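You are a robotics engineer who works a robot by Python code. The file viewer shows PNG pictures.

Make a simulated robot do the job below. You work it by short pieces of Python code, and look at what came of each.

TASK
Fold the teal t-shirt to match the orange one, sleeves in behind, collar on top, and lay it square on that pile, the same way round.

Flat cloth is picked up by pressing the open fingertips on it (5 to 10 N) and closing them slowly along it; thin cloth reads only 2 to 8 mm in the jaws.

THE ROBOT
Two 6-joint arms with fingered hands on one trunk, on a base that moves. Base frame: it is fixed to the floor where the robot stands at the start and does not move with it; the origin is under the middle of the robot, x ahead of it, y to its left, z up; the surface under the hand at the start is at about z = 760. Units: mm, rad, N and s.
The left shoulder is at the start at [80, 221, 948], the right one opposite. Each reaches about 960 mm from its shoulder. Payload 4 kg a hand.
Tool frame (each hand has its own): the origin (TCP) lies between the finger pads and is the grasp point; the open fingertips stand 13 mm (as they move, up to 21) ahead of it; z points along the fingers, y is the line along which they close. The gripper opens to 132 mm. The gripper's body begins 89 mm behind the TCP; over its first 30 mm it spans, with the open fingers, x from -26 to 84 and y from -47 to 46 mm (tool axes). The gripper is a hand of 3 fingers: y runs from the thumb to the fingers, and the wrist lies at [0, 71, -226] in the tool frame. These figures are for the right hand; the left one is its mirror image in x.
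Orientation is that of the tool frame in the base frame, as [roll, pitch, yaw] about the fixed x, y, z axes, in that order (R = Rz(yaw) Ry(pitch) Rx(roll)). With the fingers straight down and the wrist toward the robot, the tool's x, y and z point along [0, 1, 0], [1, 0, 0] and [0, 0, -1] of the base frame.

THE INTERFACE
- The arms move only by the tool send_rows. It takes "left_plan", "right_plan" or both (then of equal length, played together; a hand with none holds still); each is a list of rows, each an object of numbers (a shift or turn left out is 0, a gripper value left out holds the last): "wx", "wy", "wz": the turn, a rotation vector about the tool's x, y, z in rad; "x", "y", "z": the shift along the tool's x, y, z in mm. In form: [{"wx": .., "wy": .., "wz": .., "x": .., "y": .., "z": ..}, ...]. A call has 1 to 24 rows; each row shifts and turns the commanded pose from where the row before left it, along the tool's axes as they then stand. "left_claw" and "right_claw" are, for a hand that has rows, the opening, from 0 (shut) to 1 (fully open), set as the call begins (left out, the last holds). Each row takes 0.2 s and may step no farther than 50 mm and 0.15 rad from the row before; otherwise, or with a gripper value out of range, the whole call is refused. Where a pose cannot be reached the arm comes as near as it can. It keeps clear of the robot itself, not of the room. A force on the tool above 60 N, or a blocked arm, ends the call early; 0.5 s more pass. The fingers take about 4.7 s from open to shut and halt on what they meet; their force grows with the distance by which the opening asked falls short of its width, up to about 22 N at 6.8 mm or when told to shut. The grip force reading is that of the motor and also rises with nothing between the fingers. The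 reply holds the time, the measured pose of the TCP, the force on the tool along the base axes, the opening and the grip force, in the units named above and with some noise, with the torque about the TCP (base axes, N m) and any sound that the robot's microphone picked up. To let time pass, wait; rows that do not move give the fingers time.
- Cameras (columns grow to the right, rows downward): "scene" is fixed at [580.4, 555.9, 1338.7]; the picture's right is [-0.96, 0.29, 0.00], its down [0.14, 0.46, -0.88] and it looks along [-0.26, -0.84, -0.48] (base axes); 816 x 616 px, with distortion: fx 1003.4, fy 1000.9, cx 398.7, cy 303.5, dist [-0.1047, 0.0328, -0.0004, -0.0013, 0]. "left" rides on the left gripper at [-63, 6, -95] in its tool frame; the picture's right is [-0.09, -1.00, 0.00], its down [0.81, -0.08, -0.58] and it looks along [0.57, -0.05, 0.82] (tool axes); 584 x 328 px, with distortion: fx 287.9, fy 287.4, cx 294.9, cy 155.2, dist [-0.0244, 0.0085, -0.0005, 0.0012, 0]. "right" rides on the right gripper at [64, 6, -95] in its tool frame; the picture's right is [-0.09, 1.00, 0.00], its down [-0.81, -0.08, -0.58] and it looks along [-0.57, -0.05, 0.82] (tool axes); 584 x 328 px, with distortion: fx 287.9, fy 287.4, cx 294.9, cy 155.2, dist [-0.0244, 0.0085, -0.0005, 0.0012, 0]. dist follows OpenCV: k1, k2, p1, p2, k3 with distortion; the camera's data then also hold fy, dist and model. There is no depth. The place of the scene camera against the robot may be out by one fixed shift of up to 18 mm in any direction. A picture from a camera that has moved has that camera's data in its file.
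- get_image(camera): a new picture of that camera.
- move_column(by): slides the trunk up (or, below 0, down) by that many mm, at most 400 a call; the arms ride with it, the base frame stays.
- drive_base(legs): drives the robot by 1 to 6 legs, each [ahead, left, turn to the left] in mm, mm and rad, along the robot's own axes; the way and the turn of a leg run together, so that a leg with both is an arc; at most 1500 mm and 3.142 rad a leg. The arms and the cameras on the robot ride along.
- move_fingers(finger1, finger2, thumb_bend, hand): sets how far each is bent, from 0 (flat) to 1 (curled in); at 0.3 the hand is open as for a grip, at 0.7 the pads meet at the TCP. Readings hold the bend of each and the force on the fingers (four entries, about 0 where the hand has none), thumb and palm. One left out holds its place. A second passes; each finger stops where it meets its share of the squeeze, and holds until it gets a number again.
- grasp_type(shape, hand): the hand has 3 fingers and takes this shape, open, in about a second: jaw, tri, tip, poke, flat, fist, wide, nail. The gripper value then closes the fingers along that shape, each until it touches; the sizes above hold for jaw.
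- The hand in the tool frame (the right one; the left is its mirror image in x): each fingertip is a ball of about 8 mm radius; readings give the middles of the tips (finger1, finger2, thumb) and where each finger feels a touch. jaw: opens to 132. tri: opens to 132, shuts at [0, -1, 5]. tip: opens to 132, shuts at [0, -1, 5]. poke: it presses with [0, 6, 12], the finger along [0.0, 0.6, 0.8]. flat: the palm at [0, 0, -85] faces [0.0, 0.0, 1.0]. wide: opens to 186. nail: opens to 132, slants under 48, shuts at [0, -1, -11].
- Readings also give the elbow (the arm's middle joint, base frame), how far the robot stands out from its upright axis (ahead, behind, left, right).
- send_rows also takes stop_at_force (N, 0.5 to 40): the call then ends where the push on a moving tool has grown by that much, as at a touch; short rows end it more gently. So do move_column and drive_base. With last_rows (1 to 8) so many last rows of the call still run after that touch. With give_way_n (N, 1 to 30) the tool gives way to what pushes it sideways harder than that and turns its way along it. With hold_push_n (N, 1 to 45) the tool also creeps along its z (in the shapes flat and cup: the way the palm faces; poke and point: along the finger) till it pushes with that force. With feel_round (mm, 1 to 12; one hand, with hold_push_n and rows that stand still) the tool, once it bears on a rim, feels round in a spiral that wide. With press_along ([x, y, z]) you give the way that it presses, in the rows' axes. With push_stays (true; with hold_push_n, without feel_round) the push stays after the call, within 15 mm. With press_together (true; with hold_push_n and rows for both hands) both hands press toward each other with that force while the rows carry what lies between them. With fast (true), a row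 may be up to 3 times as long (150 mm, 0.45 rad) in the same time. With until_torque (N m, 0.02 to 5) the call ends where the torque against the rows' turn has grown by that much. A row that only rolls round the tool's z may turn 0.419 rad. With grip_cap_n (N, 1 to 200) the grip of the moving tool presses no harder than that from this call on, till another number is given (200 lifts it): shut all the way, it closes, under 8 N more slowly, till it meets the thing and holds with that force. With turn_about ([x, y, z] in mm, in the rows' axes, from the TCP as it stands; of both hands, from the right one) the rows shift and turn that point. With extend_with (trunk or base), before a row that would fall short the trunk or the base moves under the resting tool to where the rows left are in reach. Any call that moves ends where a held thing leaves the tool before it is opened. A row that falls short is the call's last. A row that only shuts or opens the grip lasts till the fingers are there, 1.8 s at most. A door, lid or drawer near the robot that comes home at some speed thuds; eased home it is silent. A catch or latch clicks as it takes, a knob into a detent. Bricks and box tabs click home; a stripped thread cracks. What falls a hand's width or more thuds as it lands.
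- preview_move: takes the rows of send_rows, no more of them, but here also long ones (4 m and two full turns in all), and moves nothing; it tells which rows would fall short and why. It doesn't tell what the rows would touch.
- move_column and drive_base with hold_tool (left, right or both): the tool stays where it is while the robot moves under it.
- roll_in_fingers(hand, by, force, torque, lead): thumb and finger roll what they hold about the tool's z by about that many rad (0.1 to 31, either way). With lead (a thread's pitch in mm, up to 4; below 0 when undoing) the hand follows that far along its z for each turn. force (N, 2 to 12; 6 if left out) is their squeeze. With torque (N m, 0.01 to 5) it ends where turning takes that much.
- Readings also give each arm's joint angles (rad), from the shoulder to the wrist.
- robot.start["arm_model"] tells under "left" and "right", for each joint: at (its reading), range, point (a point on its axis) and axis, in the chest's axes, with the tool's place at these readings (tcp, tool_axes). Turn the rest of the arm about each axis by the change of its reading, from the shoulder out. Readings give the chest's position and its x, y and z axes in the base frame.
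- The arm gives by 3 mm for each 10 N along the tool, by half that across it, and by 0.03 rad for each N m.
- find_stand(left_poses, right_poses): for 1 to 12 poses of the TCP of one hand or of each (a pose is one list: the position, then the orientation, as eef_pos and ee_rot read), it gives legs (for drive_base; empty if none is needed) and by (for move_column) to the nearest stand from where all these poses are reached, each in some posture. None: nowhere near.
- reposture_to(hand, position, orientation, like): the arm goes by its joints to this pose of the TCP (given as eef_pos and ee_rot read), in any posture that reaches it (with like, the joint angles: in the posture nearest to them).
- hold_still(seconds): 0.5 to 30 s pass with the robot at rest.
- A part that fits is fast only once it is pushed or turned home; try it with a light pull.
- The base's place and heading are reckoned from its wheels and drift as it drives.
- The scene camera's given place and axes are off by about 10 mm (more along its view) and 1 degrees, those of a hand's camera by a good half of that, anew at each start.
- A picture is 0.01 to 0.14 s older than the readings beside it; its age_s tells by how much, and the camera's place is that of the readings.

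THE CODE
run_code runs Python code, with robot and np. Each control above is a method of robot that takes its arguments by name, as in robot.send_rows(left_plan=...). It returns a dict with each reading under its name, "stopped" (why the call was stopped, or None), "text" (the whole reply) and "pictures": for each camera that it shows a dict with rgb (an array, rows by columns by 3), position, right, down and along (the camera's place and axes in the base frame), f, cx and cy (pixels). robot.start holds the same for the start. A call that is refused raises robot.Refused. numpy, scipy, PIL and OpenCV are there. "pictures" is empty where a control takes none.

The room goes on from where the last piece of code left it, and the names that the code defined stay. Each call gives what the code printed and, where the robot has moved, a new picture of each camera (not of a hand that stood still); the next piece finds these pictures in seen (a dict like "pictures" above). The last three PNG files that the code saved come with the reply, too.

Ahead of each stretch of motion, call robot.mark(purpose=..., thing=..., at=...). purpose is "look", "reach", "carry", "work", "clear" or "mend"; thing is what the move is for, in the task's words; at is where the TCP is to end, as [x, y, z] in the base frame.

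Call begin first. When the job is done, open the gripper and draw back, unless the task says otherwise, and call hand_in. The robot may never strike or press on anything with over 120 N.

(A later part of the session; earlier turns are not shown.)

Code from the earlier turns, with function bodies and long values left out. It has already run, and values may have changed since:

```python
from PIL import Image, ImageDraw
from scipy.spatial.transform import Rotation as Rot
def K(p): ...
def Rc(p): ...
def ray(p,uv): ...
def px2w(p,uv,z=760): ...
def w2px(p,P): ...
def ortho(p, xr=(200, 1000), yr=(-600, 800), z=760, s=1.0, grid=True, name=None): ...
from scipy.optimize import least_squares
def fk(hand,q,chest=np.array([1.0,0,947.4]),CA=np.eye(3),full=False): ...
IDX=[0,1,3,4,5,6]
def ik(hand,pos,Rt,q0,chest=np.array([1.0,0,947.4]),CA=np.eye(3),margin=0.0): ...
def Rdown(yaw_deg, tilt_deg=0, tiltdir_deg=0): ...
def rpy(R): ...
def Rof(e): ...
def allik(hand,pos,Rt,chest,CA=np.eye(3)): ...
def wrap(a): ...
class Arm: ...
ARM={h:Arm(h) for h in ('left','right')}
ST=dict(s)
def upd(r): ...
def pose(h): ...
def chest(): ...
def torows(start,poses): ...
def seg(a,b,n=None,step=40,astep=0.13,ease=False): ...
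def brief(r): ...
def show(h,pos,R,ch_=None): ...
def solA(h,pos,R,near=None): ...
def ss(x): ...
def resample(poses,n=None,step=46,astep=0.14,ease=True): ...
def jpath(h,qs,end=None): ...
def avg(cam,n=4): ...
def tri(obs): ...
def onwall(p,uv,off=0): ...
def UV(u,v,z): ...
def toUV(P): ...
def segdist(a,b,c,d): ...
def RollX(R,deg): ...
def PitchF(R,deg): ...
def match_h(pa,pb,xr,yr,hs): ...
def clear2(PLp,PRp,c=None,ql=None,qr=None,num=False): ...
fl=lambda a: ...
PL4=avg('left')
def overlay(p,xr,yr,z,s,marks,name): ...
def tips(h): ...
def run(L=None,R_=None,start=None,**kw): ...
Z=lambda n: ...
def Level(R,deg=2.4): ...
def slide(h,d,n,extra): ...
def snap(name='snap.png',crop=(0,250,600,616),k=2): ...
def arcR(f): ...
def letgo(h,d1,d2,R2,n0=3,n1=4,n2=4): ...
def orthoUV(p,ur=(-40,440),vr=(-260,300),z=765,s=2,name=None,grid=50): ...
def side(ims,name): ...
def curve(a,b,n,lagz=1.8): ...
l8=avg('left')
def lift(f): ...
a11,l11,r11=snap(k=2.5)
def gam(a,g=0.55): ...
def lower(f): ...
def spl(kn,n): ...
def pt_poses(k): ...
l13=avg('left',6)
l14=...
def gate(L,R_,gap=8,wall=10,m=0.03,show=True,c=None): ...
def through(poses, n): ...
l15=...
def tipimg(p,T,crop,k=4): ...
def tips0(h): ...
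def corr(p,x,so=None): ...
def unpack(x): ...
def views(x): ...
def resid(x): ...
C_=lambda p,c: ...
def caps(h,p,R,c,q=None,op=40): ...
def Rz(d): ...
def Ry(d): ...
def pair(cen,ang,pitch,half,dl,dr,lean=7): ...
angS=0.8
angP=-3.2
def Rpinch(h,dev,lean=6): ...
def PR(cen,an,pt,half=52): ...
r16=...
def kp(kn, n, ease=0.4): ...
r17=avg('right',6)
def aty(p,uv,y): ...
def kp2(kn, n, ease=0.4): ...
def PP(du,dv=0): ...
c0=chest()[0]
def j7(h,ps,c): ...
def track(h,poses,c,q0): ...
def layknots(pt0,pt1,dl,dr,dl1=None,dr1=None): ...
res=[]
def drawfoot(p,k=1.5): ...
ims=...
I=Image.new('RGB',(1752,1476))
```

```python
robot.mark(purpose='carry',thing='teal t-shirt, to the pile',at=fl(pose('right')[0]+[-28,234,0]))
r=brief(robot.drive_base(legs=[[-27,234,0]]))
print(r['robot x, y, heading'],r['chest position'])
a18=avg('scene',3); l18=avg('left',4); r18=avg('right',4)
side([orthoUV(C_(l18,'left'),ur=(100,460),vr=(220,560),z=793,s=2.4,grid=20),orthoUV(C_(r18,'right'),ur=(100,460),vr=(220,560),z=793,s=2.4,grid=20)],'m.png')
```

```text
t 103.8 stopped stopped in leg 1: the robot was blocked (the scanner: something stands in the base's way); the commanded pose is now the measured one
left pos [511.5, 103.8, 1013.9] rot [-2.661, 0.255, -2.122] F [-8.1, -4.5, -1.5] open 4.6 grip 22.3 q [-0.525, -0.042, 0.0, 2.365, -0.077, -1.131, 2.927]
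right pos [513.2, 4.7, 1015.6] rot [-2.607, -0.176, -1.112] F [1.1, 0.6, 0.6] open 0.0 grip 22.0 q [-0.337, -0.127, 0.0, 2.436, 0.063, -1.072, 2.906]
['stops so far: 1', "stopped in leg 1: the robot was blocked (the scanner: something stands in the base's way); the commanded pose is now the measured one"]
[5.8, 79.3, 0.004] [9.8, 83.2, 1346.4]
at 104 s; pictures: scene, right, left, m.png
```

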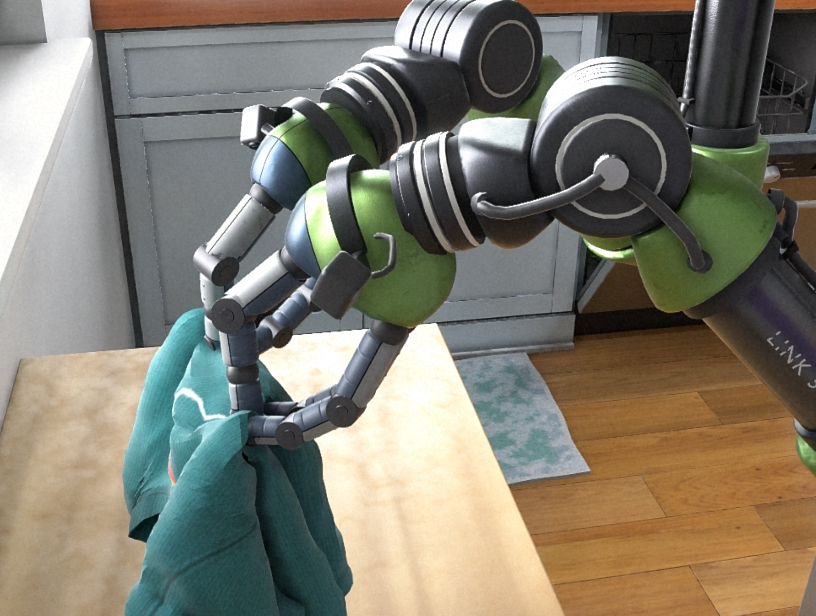

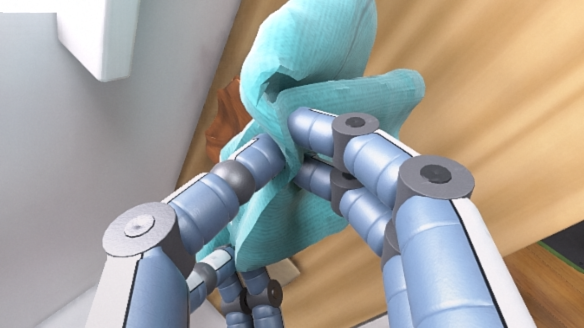

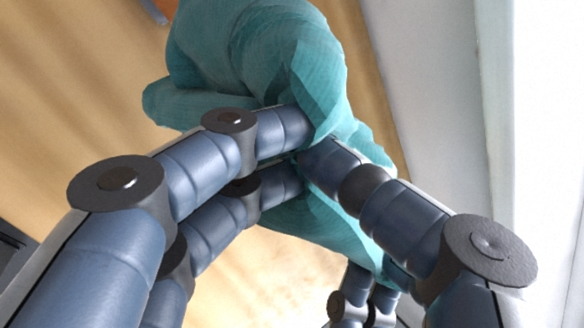

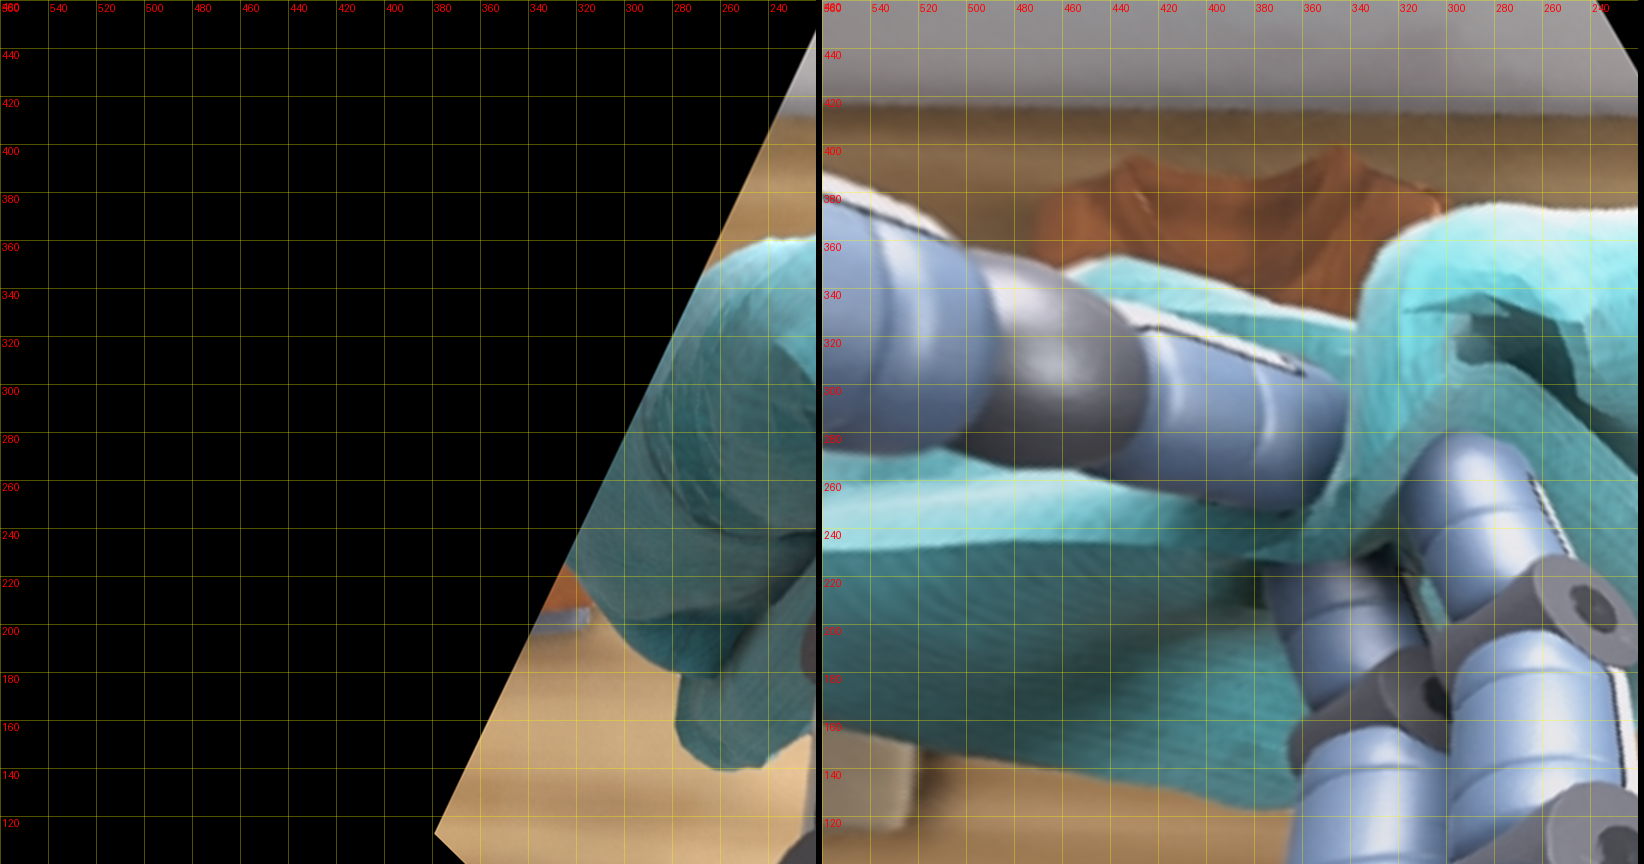

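```python
print(r['text'][-900:])
c0=chest()[0]; cm=(pose('left')[0]+pose('right')[0])/2; print(c0,cm)
def mindev(h,cen,pt,c,lean=6,lim=2.92):
    for dev in range(-10,80,2):
        ps=pair(cen,angP,pt,54,dev,dev,lean)[0 if h=='left' else 1]
        so=[q for q in ARM[h].ik(ps[0],ps[1],c,lim=False) if abs(q[0])<1.87 and q[5]<0]
        if so and 0<so[0][6]<lim: return '%d(j6 %.1f)'%(dev,so[0][5])
    return '-'
for nm,dc in (('here',[0,0,0]),('trunk -100',[0,0,-100]),('back 100',[-100,0,0]),('back 100, trunk -100',[-100,0,-100])):
    print(nm)
    for du,z in ((60,1008),(181,968),(80,938),(35,900),(-3,816)):
        print('  ',du,z,' | '.join('pt%d L %s R %s'%(pt,mindev('left',PP(du)+[z],pt,c0+dc),mindev('right',PP(du)+[z],pt,c0+dc)) for pt in (25,40,55)))
Image.fromarray(gam(r18['rgb'][180:328,330:584],0.7)).resize((1270,740),Image.LANCZOS).save('z1.png')
```

```text
left_elbow: [106.0, 293.0, 970.0]
right_eef_pos: [513.2, 4.7, 1015.6]
right_ee_rot: [-2.607, -0.176, -1.112]
right_wrist_force: [1.1, 0.6, 0.6]
right_moment: [-0.1, 0.22, -0.03]
right_opening: 0.0
right_grip_force: 22.0
right_shape: jaw
right_bend: [0.71, 0.71, 0.68]
right_finger forces: [0.0, 0.0, 0.1, 0.0, 0.0, 0.0]
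right_fingertips: [[12.3, 5.5, 5.2], [-11.7, 5.3, 6.0], [-0.4, -11.9, 4.3]]
right_joint angles: [-0.337, -0.127, 0.0, 2.436, 0.063, -1.072, 2.906]
right_elbow: [79.0, -141.0, 970.0]
trunk travel left (down, up): [-599.0, 241.0]
robot x, y, heading: [5.8, 79.3, 0.004]
stands out: [530.0, 290.0, 320.0, 310.0]
chest position: [9.8, 83.2, 1346.4]
chest axes: [[1.0, 0.0028, -0.0014], [-0.0028, 1.0, 0.0002], [0.0014, -0.0002, 1.0]]
stops so far: 1
stopped in leg 1: the robot was blocked (the scanner: something stands in the base's way); the commanded pose is now the measured one
[   9.8   83.2 1346.4] [ 512.4   54.2 1014.8]
here
   60 1008 pt25 L 12(j6 -1.3) R 44(j6 -1.3) | pt40 L 6(j6 -0.9) R 44(j6 -1.0) | pt55 L 0(j6 -0.4) R 46(j6 -0.7)
   181 968 pt25 L 10(j6 -1.0) R 38(j6 -1.0) | pt40 L 4(j6 -0.7) R 38(j6 -0.7) | pt55 L -2(j6 -0.3) R 40(j6 -0.4)
   80 938 pt25 L 8(j6 -1.0) R 44(j6 -1.1) | pt40 L 4(j6 -0.6) R 44(j6 -0.8) | pt55 L -4(j6 -0.2) R 48(j6 -0.5)
   35 900 pt25 L 6(j6 -0.9) R 46(j6 -1.0) | pt40 L 0(j6 -0.5) R 48(j6 -0.7) | pt55 L -8(j6 -0.1) R 54(j6 -0.5)
   -3 816 pt25 L 2(j6 -0.7) R 50(j6 -0.8) | pt40 L -4(j6 -0.2) R 54(j6 -0.6) | pt55 L -10(j6 -0.2) R 64(j6 -0.3)
trunk -100
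   60 1008 pt25 L 18(j6 -1.6) R 44(j6 -1.5) | pt40 L 12(j6 -1.2) R 40(j6 -1.2) | pt55 L 6(j6 -0.8) R 40(j6 -0.9)
   181 968 pt25 L 12(j6 -1.3) R 38(j6 -1.2) | pt40 L 8(j6 -0.9) R 36(j6 -1.0) | pt55 L 2(j6 -0.6) R 36(j6 -0.6)
   80 938 pt25 L 14(j6 -1.3) R 44(j6 -1.3) | pt40 L 8(j6 -1.0) R 42(j6 -1.0) | pt55 L 2(j6 -0.5) R 42(j6 -0.7)
   35 900 pt25 L 12(j6 -1.3) R 46(j6 -1.3) | pt40 L 6(j6 -0.8) R 46(j6 -1.0) | pt55 L -2(j6 -0.4) R 48(j6 -0.7)
   -3 816 pt25 L 8(j6 -1.0) R 48(j6 -1.1) | pt40 L 0(j6 -0.5) R 50(j6 -0.8) | pt55 L -8(j6 -0.1) R 56(j6 -0.6)
back 100
   60 1008 pt25 L 10(j6 -1.1) R 40(j6 -1.1) | pt40 L 6(j6 -0.8) R 40(j6 -0.9) | pt55 L 0(j6 -0.4) R 40(j6 -0.5)
   181 968 pt25 L 6(j6 -0.8) R 34(j6 -0.7) | pt40 L 2(j6 -0.5) R 34(j6 -0.5) | pt55 L -6(j6 -0.1) R 38(j6 -0.2)
   80 938 pt25 L 8(j6 -0.9) R 38(j6 -0.9) | pt40 L 2(j6 -0.6) R 40(j6 -0.6) | pt55 L -6(j6 -0.2) R 42(j6 -0.4)
   35 900 pt25 L 6(j6 -0.9) R 42(j6 -0.9) | pt40 L 0(j6 -0.5) R 42(j6 -0.6) | pt55 L -8(j6 -0.1) R 48(j6 -0.3)
   -3 816 pt25 L 4(j6 -0.7) R 44(j6 -0.7) | pt40 L -4(j6 -0.3) R 46(j6 -0.4) | pt55 L -10(j6 -0.2) R 56(j6 -0.2)
back 100, trunk -100
   60 1008 pt25 L 14(j6 -1.4) R 40(j6 -1.3) | pt40 L 10(j6 -1.1) R 38(j6 -1.1) | pt55 L 4(j6 -0.7) R 36(j6 -0.8)
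   181 968 pt25 L 10(j6 -1.1) R 36(j6 -1.0) | pt40 L 6(j6 -0.8) R 34(j6 -0.8) | pt55 L 0(j6 -0.4) R 34(j6 -0.5)
   80 938 pt25 L 12(j6 -1.2) R 40(j6 -1.1) | pt40 L 6(j6 -0.9) R 38(j6 -0.9) | pt55 L 0(j6 -0.5) R 38(j6 -0.6)
   35 900 pt25 L 10(j6 -1.2) R 42(j6 -1.1) | pt40 L 6(j6 -0.8) R 40(j6 -0.9) | pt55 L -2(j6 -0.4) R 42(j6 -0.6)
   -3 816 pt25 L 8(j6 -1.0) R 44(j6 -1.0) | pt40 L 2(j6 -0.6) R 44(j6 -0.7) | pt55 L -8(j6 -0.1) R 48(j6 -0.4)
at 104 s; pictures: z1.png
```

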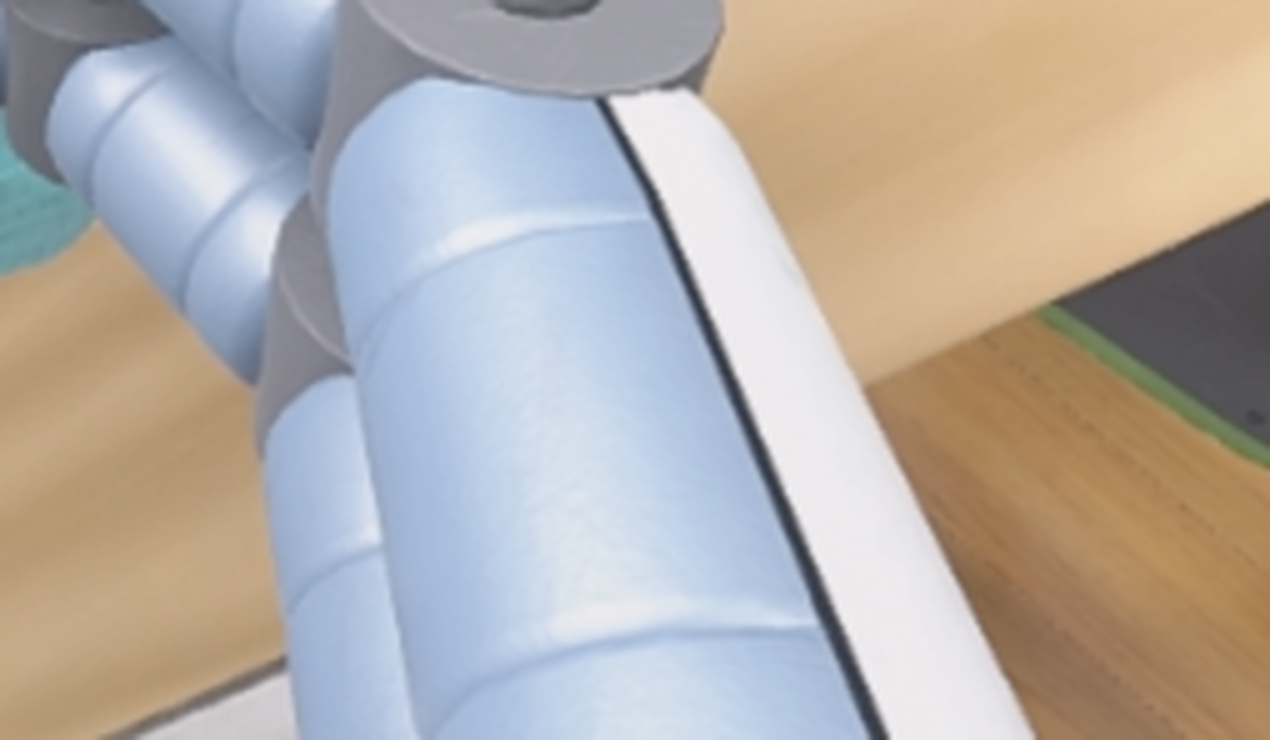

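```python
def fit_path(h,des,q0,j7max=2.9,j6max=-0.28,wsm=0.25):
    c,CA_=chest(); rg=ARM[h].rg[IDX]; lo=rg[:,0]+0.06; hi=rg[:,1]-0.06; hi[5]=j7max; hi[4]=j6max
    q=np.array(q0,float)[IDX]; out=[]; qs=[]; errs=[]
    for p,Rd in des:
        def f(x):
            qq=np.zeros(7); qq[IDX]=x; pp,RR=fk(h,qq,c,CA_)
            return np.r_[(pp-p)*0.5,Rot.from_matrix(RR@Rd.T).as_rotvec(),wsm*(x-q)]
        q=least_squares(f,np.clip(q,lo+1e-4,hi-1e-4),bounds=(lo,hi),max_nfev=40).x
        qq=np.zeros(7); qq[IDX]=q; pp,RR=fk(h,qq,c,CA_)
        out.append((np.array(p),RR)); qs.append(qq); errs.append(Rot.from_matrix(RR@Rd.T).as_rotvec())
    return out,np.array(qs),np.degrees(errs)
knC=[[cm[0],cm[1],1015,angS,36,50,35,27],[545,130,1013,-0.5,41,51,27,27],[610,200,1009,-2.3,46,53,22,25],PP(150)+[1002,angP,49,54,20,24],PP(178)+[990,angP,50,54,20,24]]
dL,dR=kp2(knC,18)
LC,qLC,eL=fit_path('left',dL,ST['left_joint angles']); RC,qRC,eR=fit_path('right',dR,ST['right_joint angles'])
for i in list(range(0,18,3))+[17]: print(LC[i][0].round(),clear2(LC[i],RC[i]),qLC[i,4:].round(2).tolist(),qRC[i,4:].round(2).tolist(),eL[i].round(),eR[i].round())
W=[(178,990,0),(176,968,0),(135,958,.15),(80,938,.35),(35,900,.6),(8,855,.8),(-3,816,1)]
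dL,dR=kp2([PP(du)+[z,angP,50+5*f,54,20,24] for du,z,f in W],20)
LL,qLL,eL=fit_path('left',dL,qLC[-1]); RL,qRL,eR=fit_path('right',dR,qRC[-1])
print('lay')
for i in list(range(0,20,3))+[19]: print(LL[i][0].round(),clear2(LL[i],RL[i]),qLL[i,4:].round(2).tolist(),qRL[i,4:].round(2).tolist(),eL[i].round(),eR[i].round())
A_=Rz(angP).T
print('end axes L',(A_@LL[-1][1]).T.round(2).tolist(),'R',(A_@RL[-1][1]).T.round(2).tolist())
```

```text
[ 515.  116. 1015.] gap 21 buckle/buckle mL 0.10 mR 0.10 wall 170 161 [-0.04, -1.09, 2.9] [0.05, -1.05, 2.9] [ 0.  0. -0.] [-0. -0.  1.]
[ 534.  161. 1014.] gap 26 buckle/buckle mL 0.14 mR 0.10 wall 162 150 [0.06, -0.98, 2.86] [0.01, -0.96, 2.9] [0. 0. 1.] [-1. -0.  6.]
[ 573.  220. 1011.] gap 33 buckle/buckle mL 0.25 mR 0.10 wall 163 126 [0.28, -0.87, 2.7] [-0.04, -0.84, 2.9] [0. 0. 1.] [-2. -1. 10.]
[ 635.  260. 1008.] gap 41 buckle/buckle mL 0.43 mR 0.10 wall 112 84 [0.51, -0.79, 2.52] [-0.05, -0.7, 2.9] [0. 0. 1.] [-3. -1. 13.]
[ 698.  269. 1002.] gap 43 buckle/buckle mL 0.59 mR 0.10 wall 51 39 [0.62, -0.71, 2.41] [-0.04, -0.57, 2.9] [0. 0. 0.] [-2. -0. 12.]
[721. 269. 994.] gap 42 buckle/buckle mL 0.65 mR 0.10 wall 28 27 [0.67, -0.66, 2.35] [-0.03, -0.5, 2.9] [0. 0. 0.] [-2. -0. 11.]
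[725. 268. 990.] gap 43 buckle/buckle mL 0.67 mR 0.10 wall 24 25 [0.69, -0.64, 2.33] [-0.03, -0.48, 2.9] [0. 0. 0.] [-1. -0. 11.]
lay
[725. 268. 985.] gap 43 buckle/buckle mL 0.68 mR 0.10 wall 24 25 [0.7, -0.63, 2.32] [-0.03, -0.47, 2.9] [0. 0. 0.] [-1. -0. 11.]
[723. 268. 968.] gap 43 buckle/buckle mL 0.73 mR 0.10 wall 26 26 [0.74, -0.6, 2.27] [-0.02, -0.43, 2.9] [0. 0. 0.] [-1. -0. 11.]
[685. 270. 959.] gap 46 buckle/buckle mL 0.68 mR 0.10 wall 65 48 [0.78, -0.59, 2.23] [-0.03, -0.42, 2.9] [0. 0. 0.] [-1. -0. 13.]
[627. 273. 938.] gap 51 buckle/buckle mL 0.57 mR 0.10 wall 123 99 [0.86, -0.55, 2.13] [-0.03, -0.38, 2.9] [0. 1. 0.] [-1.  0. 16.]
[580. 276. 897.] gap 56 buckle/buckle mL 0.56 mR 0.10 wall 170 145 [1.06, -0.48, 1.9] [-0.01, -0.28, 2.9] [0. 2. 1.] [-0.  2. 18.]
[555. 277. 854.] gap 55 th/th mL 0.63 mR 0.10 wall 196 164 [1.35, -0.45, 1.58] [0.0, -0.28, 2.9] [1. 3. 1.] [-2.  8. 20.]
[545. 278. 823.] gap 54 th/th mL 0.72 mR 0.10 wall 206 170 [1.63, -0.47, 1.28] [0.01, -0.28, 2.9] [ 0.  2. -0.] [-3. 11. 20.]
[544. 278. 816.] gap 54 th/th mL 0.75 mR 0.10 wall 207 171 [1.7, -0.48, 1.2] [0.01, -0.28, 2.9] [ 0.  2. -0.] [-3. 12. 20.]
end axes L [[-0.29, -0.93, -0.21], [-0.58, 0.35, -0.73], [0.76, -0.09, -0.65]] R [[0.66, -0.72, 0.22], [-0.5, -0.64, -0.58], [0.56, 0.28, -0.78]]
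at 104 s; pictures: none, as the robot has not moved
```

```python
knC=[[cm[0],cm[1],1015,angS,36,50,35,27],[545,130,1013,-0.5,41,51,27,27],[615,202,1008,-2.3,46,53,22,25],PP(150)+[998,angP,49,54,20,24]]
dL,dR=kp2(knC,18,0.6)
LC,qLC,eL=fit_path('left',dL,ST['left_joint angles']); RC,qRC,eR=fit_path('right',dR,ST['right_joint angles'])
pv=robot.preview_move(left_plan=torows(pose('left'),LC),right_plan=torows(pose('right'),RC))['text']; print(pv)
if gate(LC,RC,gap=15,wall=20) and 'fall short' not in pv:
    robot.mark(purpose='carry',thing='teal t-shirt, onto the pile',at=fl(RC[-1][0]))
    r=run(LC,RC)
    l19=avg('left',4); r19=avg('right',4)
    I=Image.new('RGB',(1460,1640)); I.paste(Image.fromarray(gam(l19['rgb'],0.8)).resize((1460,820),Image.LANCZOS),(0,0)); I.paste(Image.fromarray(gam(r19['rgb'],0.8)).resize((1460,820),Image.LANCZOS),(0,820)); I.save('z1.png')
    side([orthoUV(C_(l19,'left'),ur=(150,470),vr=(230,560),z=793,s=2.4,grid=20),orthoUV(C_(r19,'right'),ur=(150,470),vr=(230,560),z=793,s=2.4,grid=20)],'m.png')
```

```text
every row is in reach
left fingertips at the last pose, as now bent (base frame): [[704.0, 279.0, 1000.0], [697.0, 257.0, 995.0], [706.0, 264.0, 1008.0]]
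right fingertips at the last pose, as now bent (base frame): [[697.0, 149.0, 994.0], [687.0, 170.0, 987.0], [701.0, 168.0, 1003.0]]
min gap 21  margins 0.10 0.10  wall 52 39 at rows [ 0  0 17 17 17]
t 107.9 stopped None
left pos [697.3, 270.3, 998.4] rot [-2.367, 0.188, -1.938] F [-8.7, -6.3, -1.9] open 4.4 grip 22.1 q [0.047, 0.133, 0.0, 1.936, 0.641, -0.705, 2.396]
right pos [691.4, 162.1, 997.8] rot [-2.387, -0.273, -1.053] F [0.8, 2.5, 0.7] open 0.0 grip 22.6 q [-0.501, 0.276, 0.0, 1.745, -0.031, -0.56, 2.896]
["left joints allow a turn about the tool's z of: [2.094, -0.349]", "right joints allow a turn about the tool's z of: [0.0, -2.618]", 'stops so far: 1']
at 108 s; pictures: scene, right, left, z1.png, m.png
```

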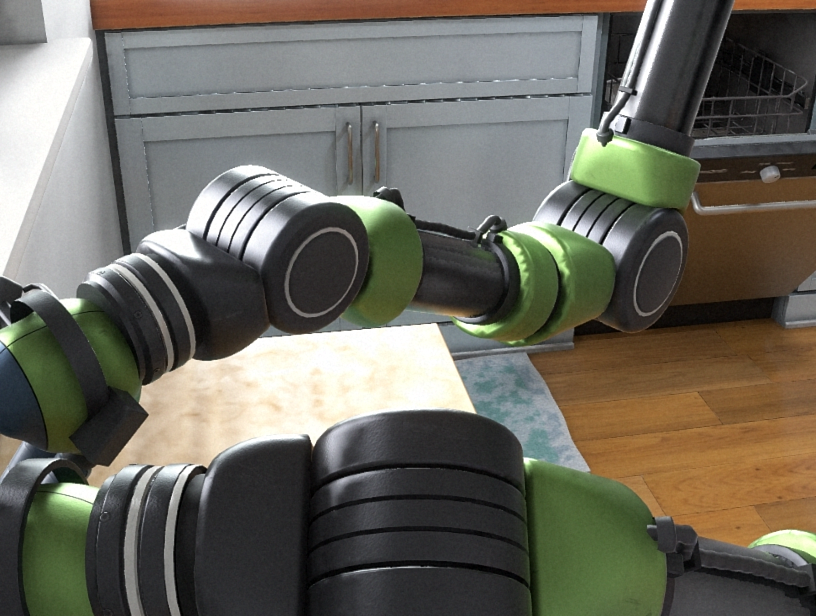

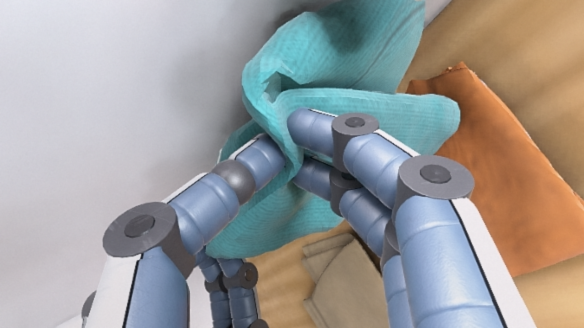

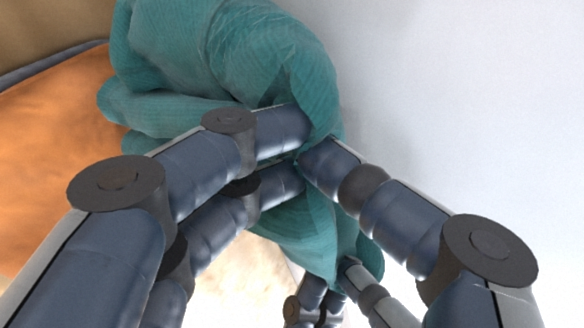

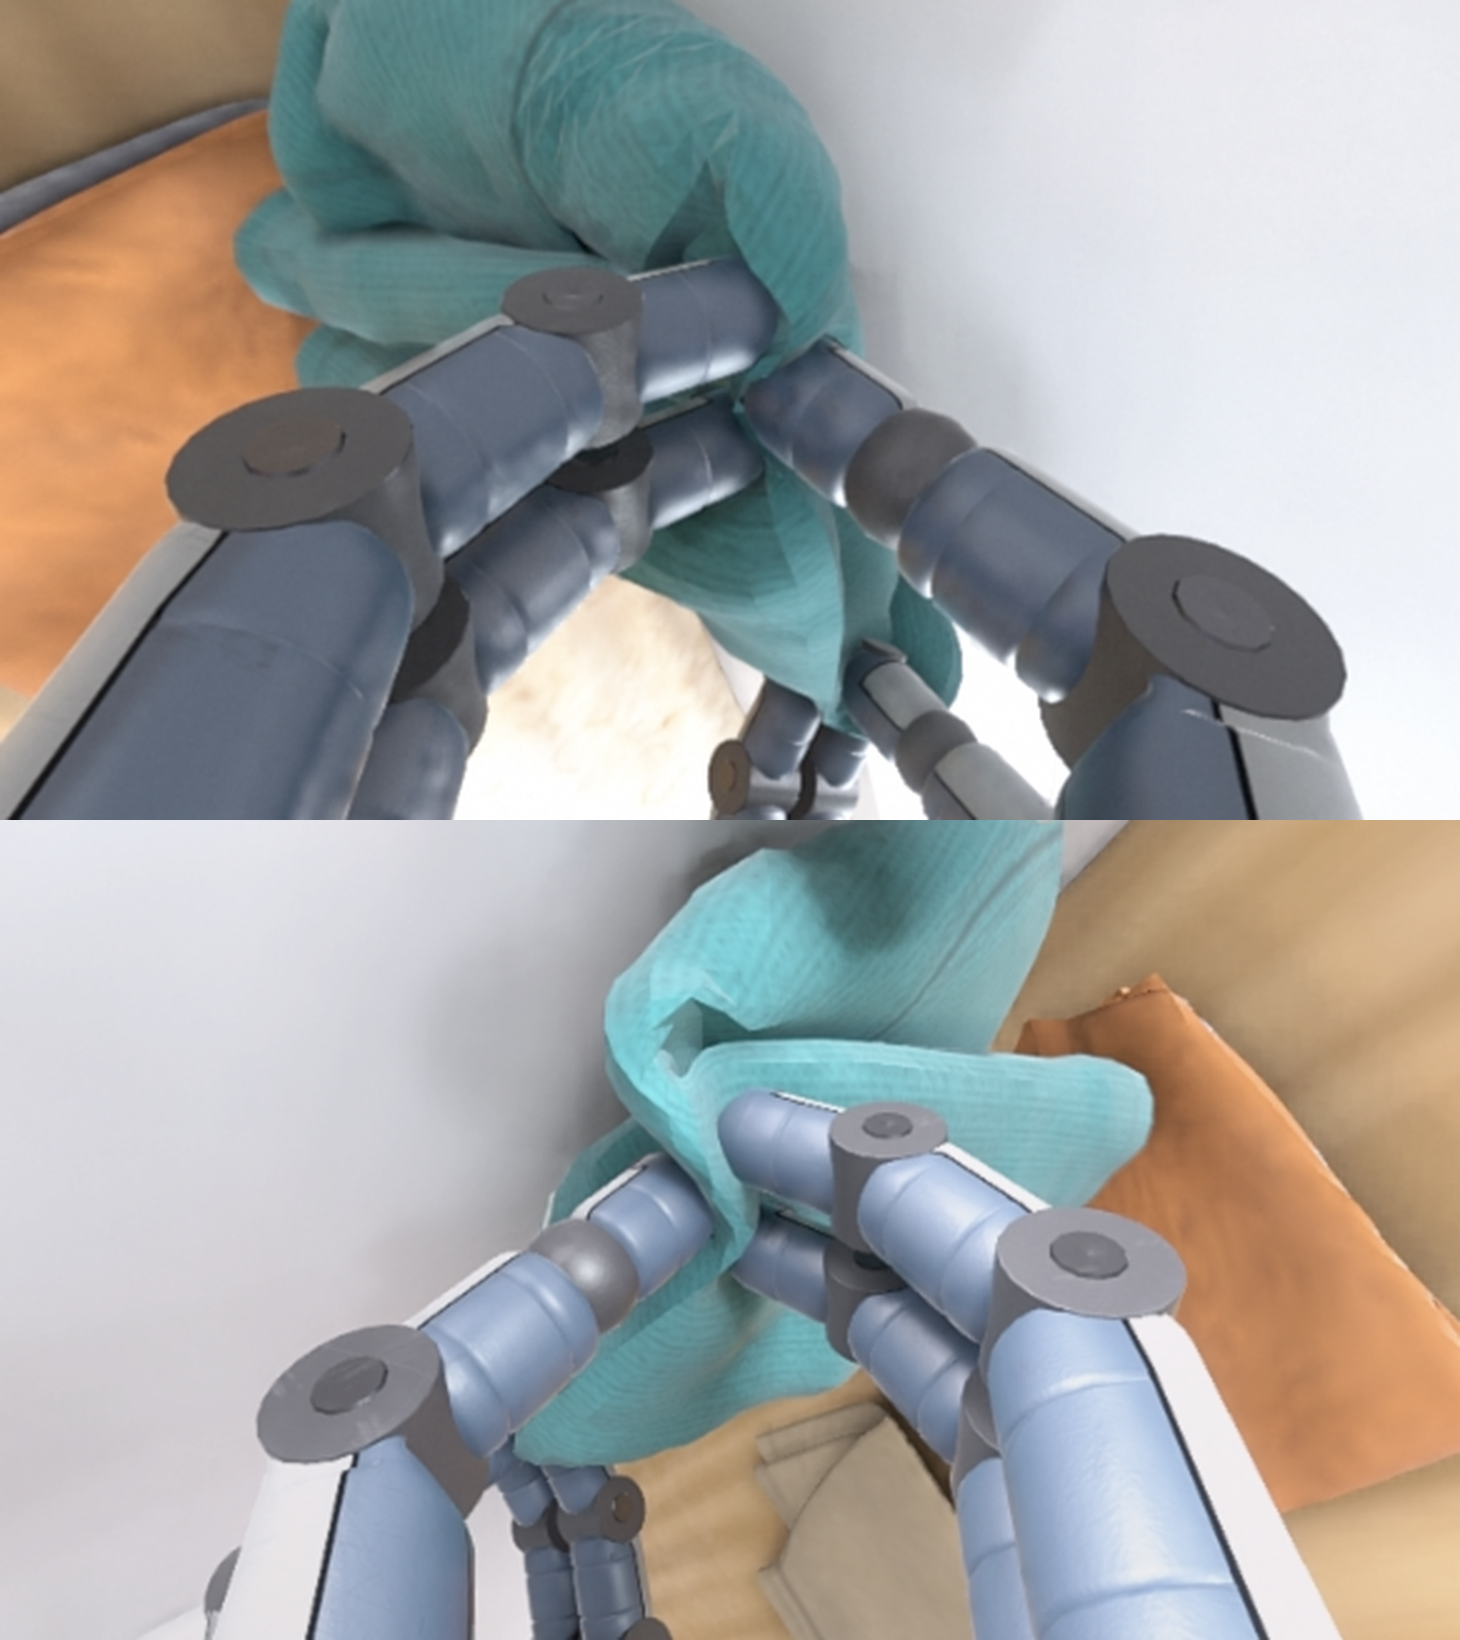

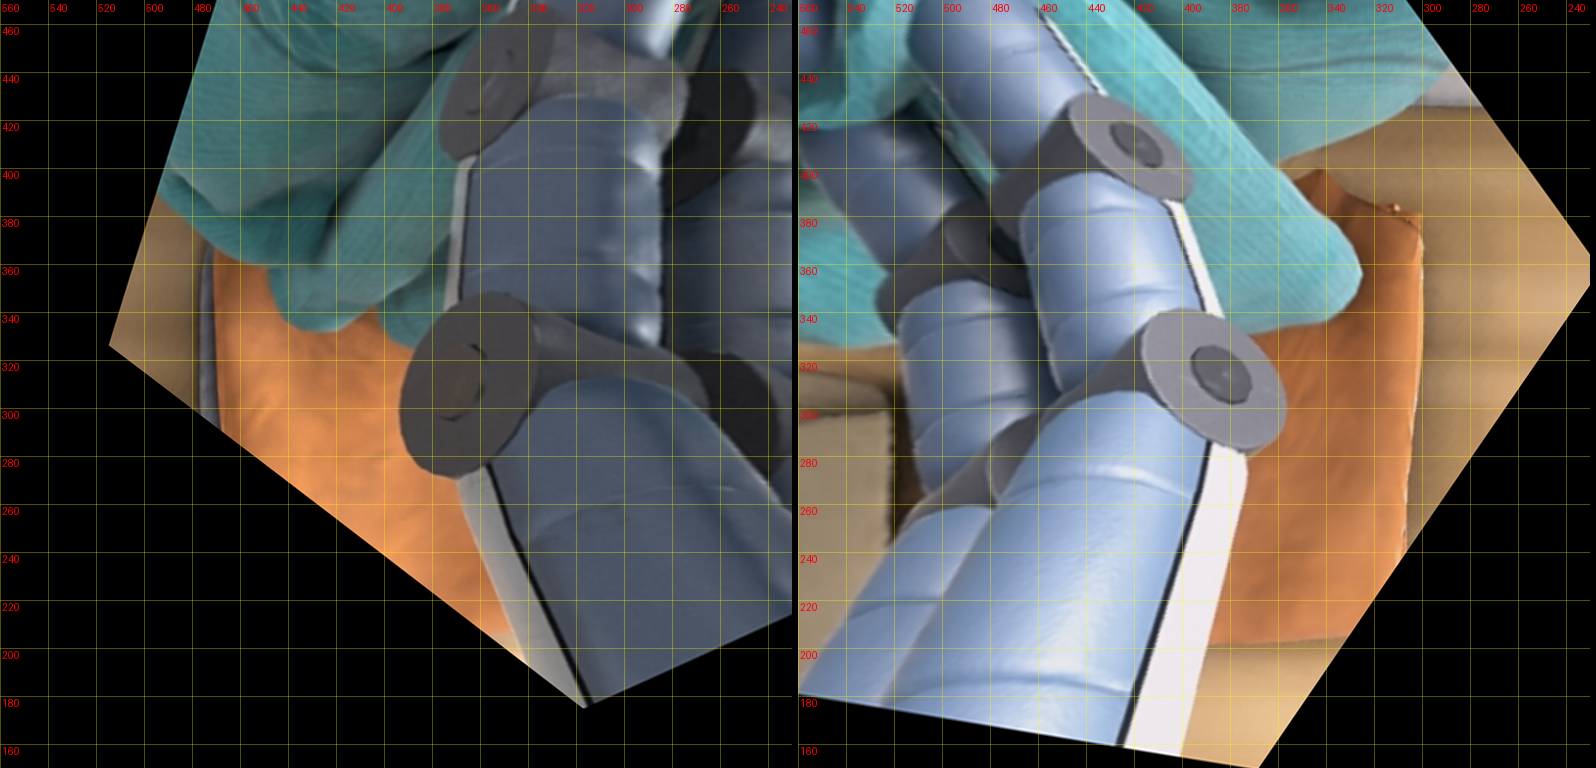

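```python
W=[(150,998,0),(162,975,0),(150,958,.05),(112,948,.2),(68,925,.4),(30,890,.62),(7,853,.82),(-4,820,1)]
def layplan(pt1,j6m,j7m=2.9,n=24):
    dL,dR=kp2([PP(du)+[z,angP,49+(pt1-49)*f,54,20-4*f,24-2*f] for du,z,f in W],n,0.3)
    LL,qLL,eL=fit_path('left',dL,ST['left_joint angles']); RL,qRL,eR=fit_path('right',dR,ST['right_joint angles'],j7max=j7m,j6max=j6m)
    return LL,RL,qLL,qRL,eL,eR
for pt1,j6m,j7m in ((56,-0.2,2.9),(60,2.0,2.88)):
    LL,RL,qLL,qRL,eL,eR=layplan(pt1,j6m,j7m)
    print(pt1,j6m)
    for i in list(range(0,24,3))+[23]: print('  ',LL[i][0].round(),clear2(LL[i],RL[i],ql=qLL[i],qr=qRL[i]),qLL[i,4:].round(2).tolist(),qRL[i,4:].round(2).tolist(),eL[i].round(),eR[i].round())
    print('  end axes L',(A_@LL[-1][1]).T.round(2).tolist(),'R',(A_@RL[-1][1]).T.round(2).tolist())
    print(robot.preview_move(left_plan=torows(pose('left'),LL),right_plan=torows(pose('right'),RL))['text'])
```

```text
56 -0.2
   [702. 269. 993.] gap 43 buckle/buckle mL 0.62 mR 0.10 wall 47 37 [0.65, -0.68, 2.38] [-0.03, -0.54, 2.9] [0. 0. 0.] [-2. -0. 12.]
   [709. 269. 976.] gap 44 buckle/buckle mL 0.67 mR 0.10 wall 40 32 [0.69, -0.64, 2.33] [-0.02, -0.49, 2.9] [0. 0. 0.] [-1. -0. 12.]
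   [700. 269. 960.] gap 45 buckle/buckle mL 0.72 mR 0.10 wall 50 38 [0.73, -0.61, 2.28] [-0.02, -0.45, 2.9] [0. 0. 0.] [-1. -0. 12.]
   [666. 271. 950.] gap 48 buckle/buckle mL 0.64 mR 0.10 wall 83 63 [0.77, -0.58, 2.24] [-0.02, -0.42, 2.9] [0. 0. 0.] [-1. -0. 14.]
   [622. 274. 930.] gap 53 buckle/buckle mL 0.57 mR 0.10 wall 128 105 [0.87, -0.52, 2.14] [-0.01, -0.35, 2.9] [0. 1. 0.] [-0.  0. 17.]
   [583. 276. 897.] gap 58 buckle/buckle mL 0.56 mR 0.10 wall 167 143 [1.05, -0.44, 1.94] [0.01, -0.22, 2.9] [0. 2. 1.] [ 1.  1. 19.]
   [559. 277. 862.] gap 59 buckle/buckle mL 0.61 mR 0.10 wall 192 164 [1.32, -0.4, 1.65] [0.03, -0.2, 2.9] [1. 3. 1.] [-0.  5. 21.]
   [547. 278. 834.] gap 59 th/th mL 0.69 mR 0.10 wall 204 172 [1.62, -0.42, 1.35] [0.04, -0.2, 2.9] [ 0.  3. -0.] [-1.  9. 21.]
   [543. 278. 820.] gap 59 th/th mL 0.74 mR 0.10 wall 208 175 [1.79, -0.44, 1.17] [0.04, -0.2, 2.9] [ 0.  2. -1.] [-2. 11. 22.]
  end axes L [[-0.25, -0.95, -0.16], [-0.59, 0.28, -0.76], [0.77, -0.1, -0.63]] R [[0.65, -0.73, 0.2], [-0.48, -0.6, -0.64], [0.58, 0.32, -0.75]]
every row is in reach
left fingertips at the last pose, as now bent (base frame): [[550.0, 287.0, 820.0], [544.0, 264.0, 817.0], [552.0, 272.0, 830.0]]
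right fingertips at the last pose, as now bent (base frame): [[545.0, 159.0, 815.0], [531.0, 178.0, 810.0], [546.0, 178.0, 825.0]]
60 2.0
   [702. 269. 993.] gap 44 buckle/buckle mL 0.62 mR 0.12 wall 47 36 [0.65, -0.68, 2.38] [-0.01, -0.54, 2.88] [0. 0. 0.] [-2. -1. 12.]
   [709. 269. 976.] gap 44 buckle/buckle mL 0.67 mR 0.12 wall 40 32 [0.69, -0.64, 2.33] [-0.0, -0.48, 2.88] [0. 0. 0.] [-1. -1. 12.]
   [700. 269. 960.] gap 46 buckle/buckle mL 0.72 mR 0.12 wall 50 38 [0.73, -0.6, 2.28] [0.0, -0.43, 2.88] [0. 0. 0.] [-1. -0. 13.]
   [666. 271. 950.] gap 49 buckle/buckle mL 0.64 mR 0.12 wall 84 63 [0.79, -0.57, 2.22] [0.0, -0.4, 2.88] [0. 0. 0.] [-1. -0. 14.]
   [622. 274. 930.] gap 54 buckle/buckle mL 0.58 mR 0.12 wall 128 104 [0.91, -0.5, 2.09] [0.0, -0.31, 2.88] [0. 1. 1.] [-0.  0. 17.]
   [583. 276. 897.] gap 59 buckle/buckle mL 0.57 mR 0.12 wall 168 143 [1.14, -0.42, 1.84] [0.02, -0.15, 2.88] [1. 3. 1.] [ 1.  1. 19.]
   [559. 277. 862.] gap 61 th/th mL 0.63 mR 0.19 wall 193 171 [1.49, -0.4, 1.48] [0.1, 0.04, 2.82] [1. 4. 0.] [ 3.  0. 21.]
   [547. 278. 834.] gap 35 buckle/buckle mL 0.73 mR 1.02 wall 205 187 [1.84, -0.46, 1.11] [1.14, 0.6, 1.74] [ 0.  3. -1.] [ 2. -4.  3.]
   [543. 278. 820.] gap 28 buckle/buckle mL 0.79 mR 0.99 wall 210 195 [2.02, -0.5, 0.92] [1.25, 0.66, 1.63] [ 0.  2. -1.] [ 0. -0.  0.]
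  end axes L [[-0.25, -0.95, -0.18], [-0.53, 0.28, -0.8], [0.81, -0.11, -0.57]] R [[0.28, -0.92, 0.27], [-0.48, -0.37, -0.79], [0.83, 0.09, -0.55]]
every row is in reach
left fingertips at the last pose, as now bent (base frame): [[550.0, 287.0, 821.0], [544.0, 264.0, 817.0], [551.0, 272.0, 830.0]]
right fingertips at the last pose, as now bent (base frame): [[541.0, 157.0, 816.0], [537.0, 180.0, 810.0], [547.0, 175.0, 827.0]]
at 109 s; pictures: scene
```

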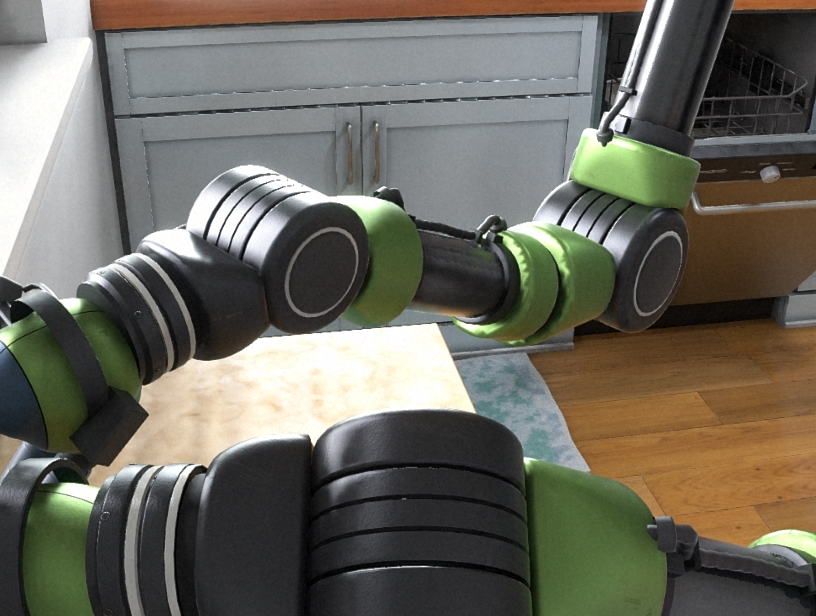

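```python
LL,RL,qLL,qRL,eL,eR=layplan(60,2.0,2.88)
def look(name='z1.png',g=0.8):
    l_=avg('left',4); r_=avg('right',4)
    I=Image.new('RGB',(1460,1640)); I.paste(Image.fromarray(gam(l_['rgb'],g)).resize((1460,820),Image.LANCZOS),(0,0)); I.paste(Image.fromarray(gam(r_['rgb'],g)).resize((1460,820),Image.LANCZOS),(0,820)); I.save(name)
    return l_,r_
if gate(LL[:15],RL[:15],gap=15,wall=20):
    robot.mark(purpose='carry',thing='teal t-shirt, lay it on the pile',at=fl(RL[-1][0]))
    r=run(LL[:15],RL[:15])
    l20,r20=look()
    side([orthoUV(C_(l20,'left'),ur=(150,470),vr=(230,560),z=800,s=2.4,grid=20),orthoUV(C_(r20,'right'),ur=(150,470),vr=(230,560),z=800,s=2.4,grid=20)],'m.png')
```

```text
min gap 45  margins 0.57 0.12  wall 40 32 at rows [ 0 14 14  3  3]
t 112.2 stopped None
left pos [594.8, 274.3, 908.0] rot [-2.291, 0.187, -1.881] F [-7.9, -5.6, -1.0] open 4.4 grip 21.8 q [0.059, -0.227, 0.0, 1.997, 1.052, -0.426, 1.934]
right pos [588.6, 167.7, 909.1] rot [-2.28, -0.245, -0.986] F [0.9, 1.7, 0.9] open 0.0 grip 22.3 q [-0.585, -0.037, 0.0, 1.806, -0.03, -0.208, 2.925]
["left joints allow a turn about the tool's z of: [5.585, -0.175]", "right joints allow a turn about the tool's z of: [0.0, 0.0]", 'stops so far: 1']
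at 112 s; pictures: scene, right, left, z1.png, m.png
```

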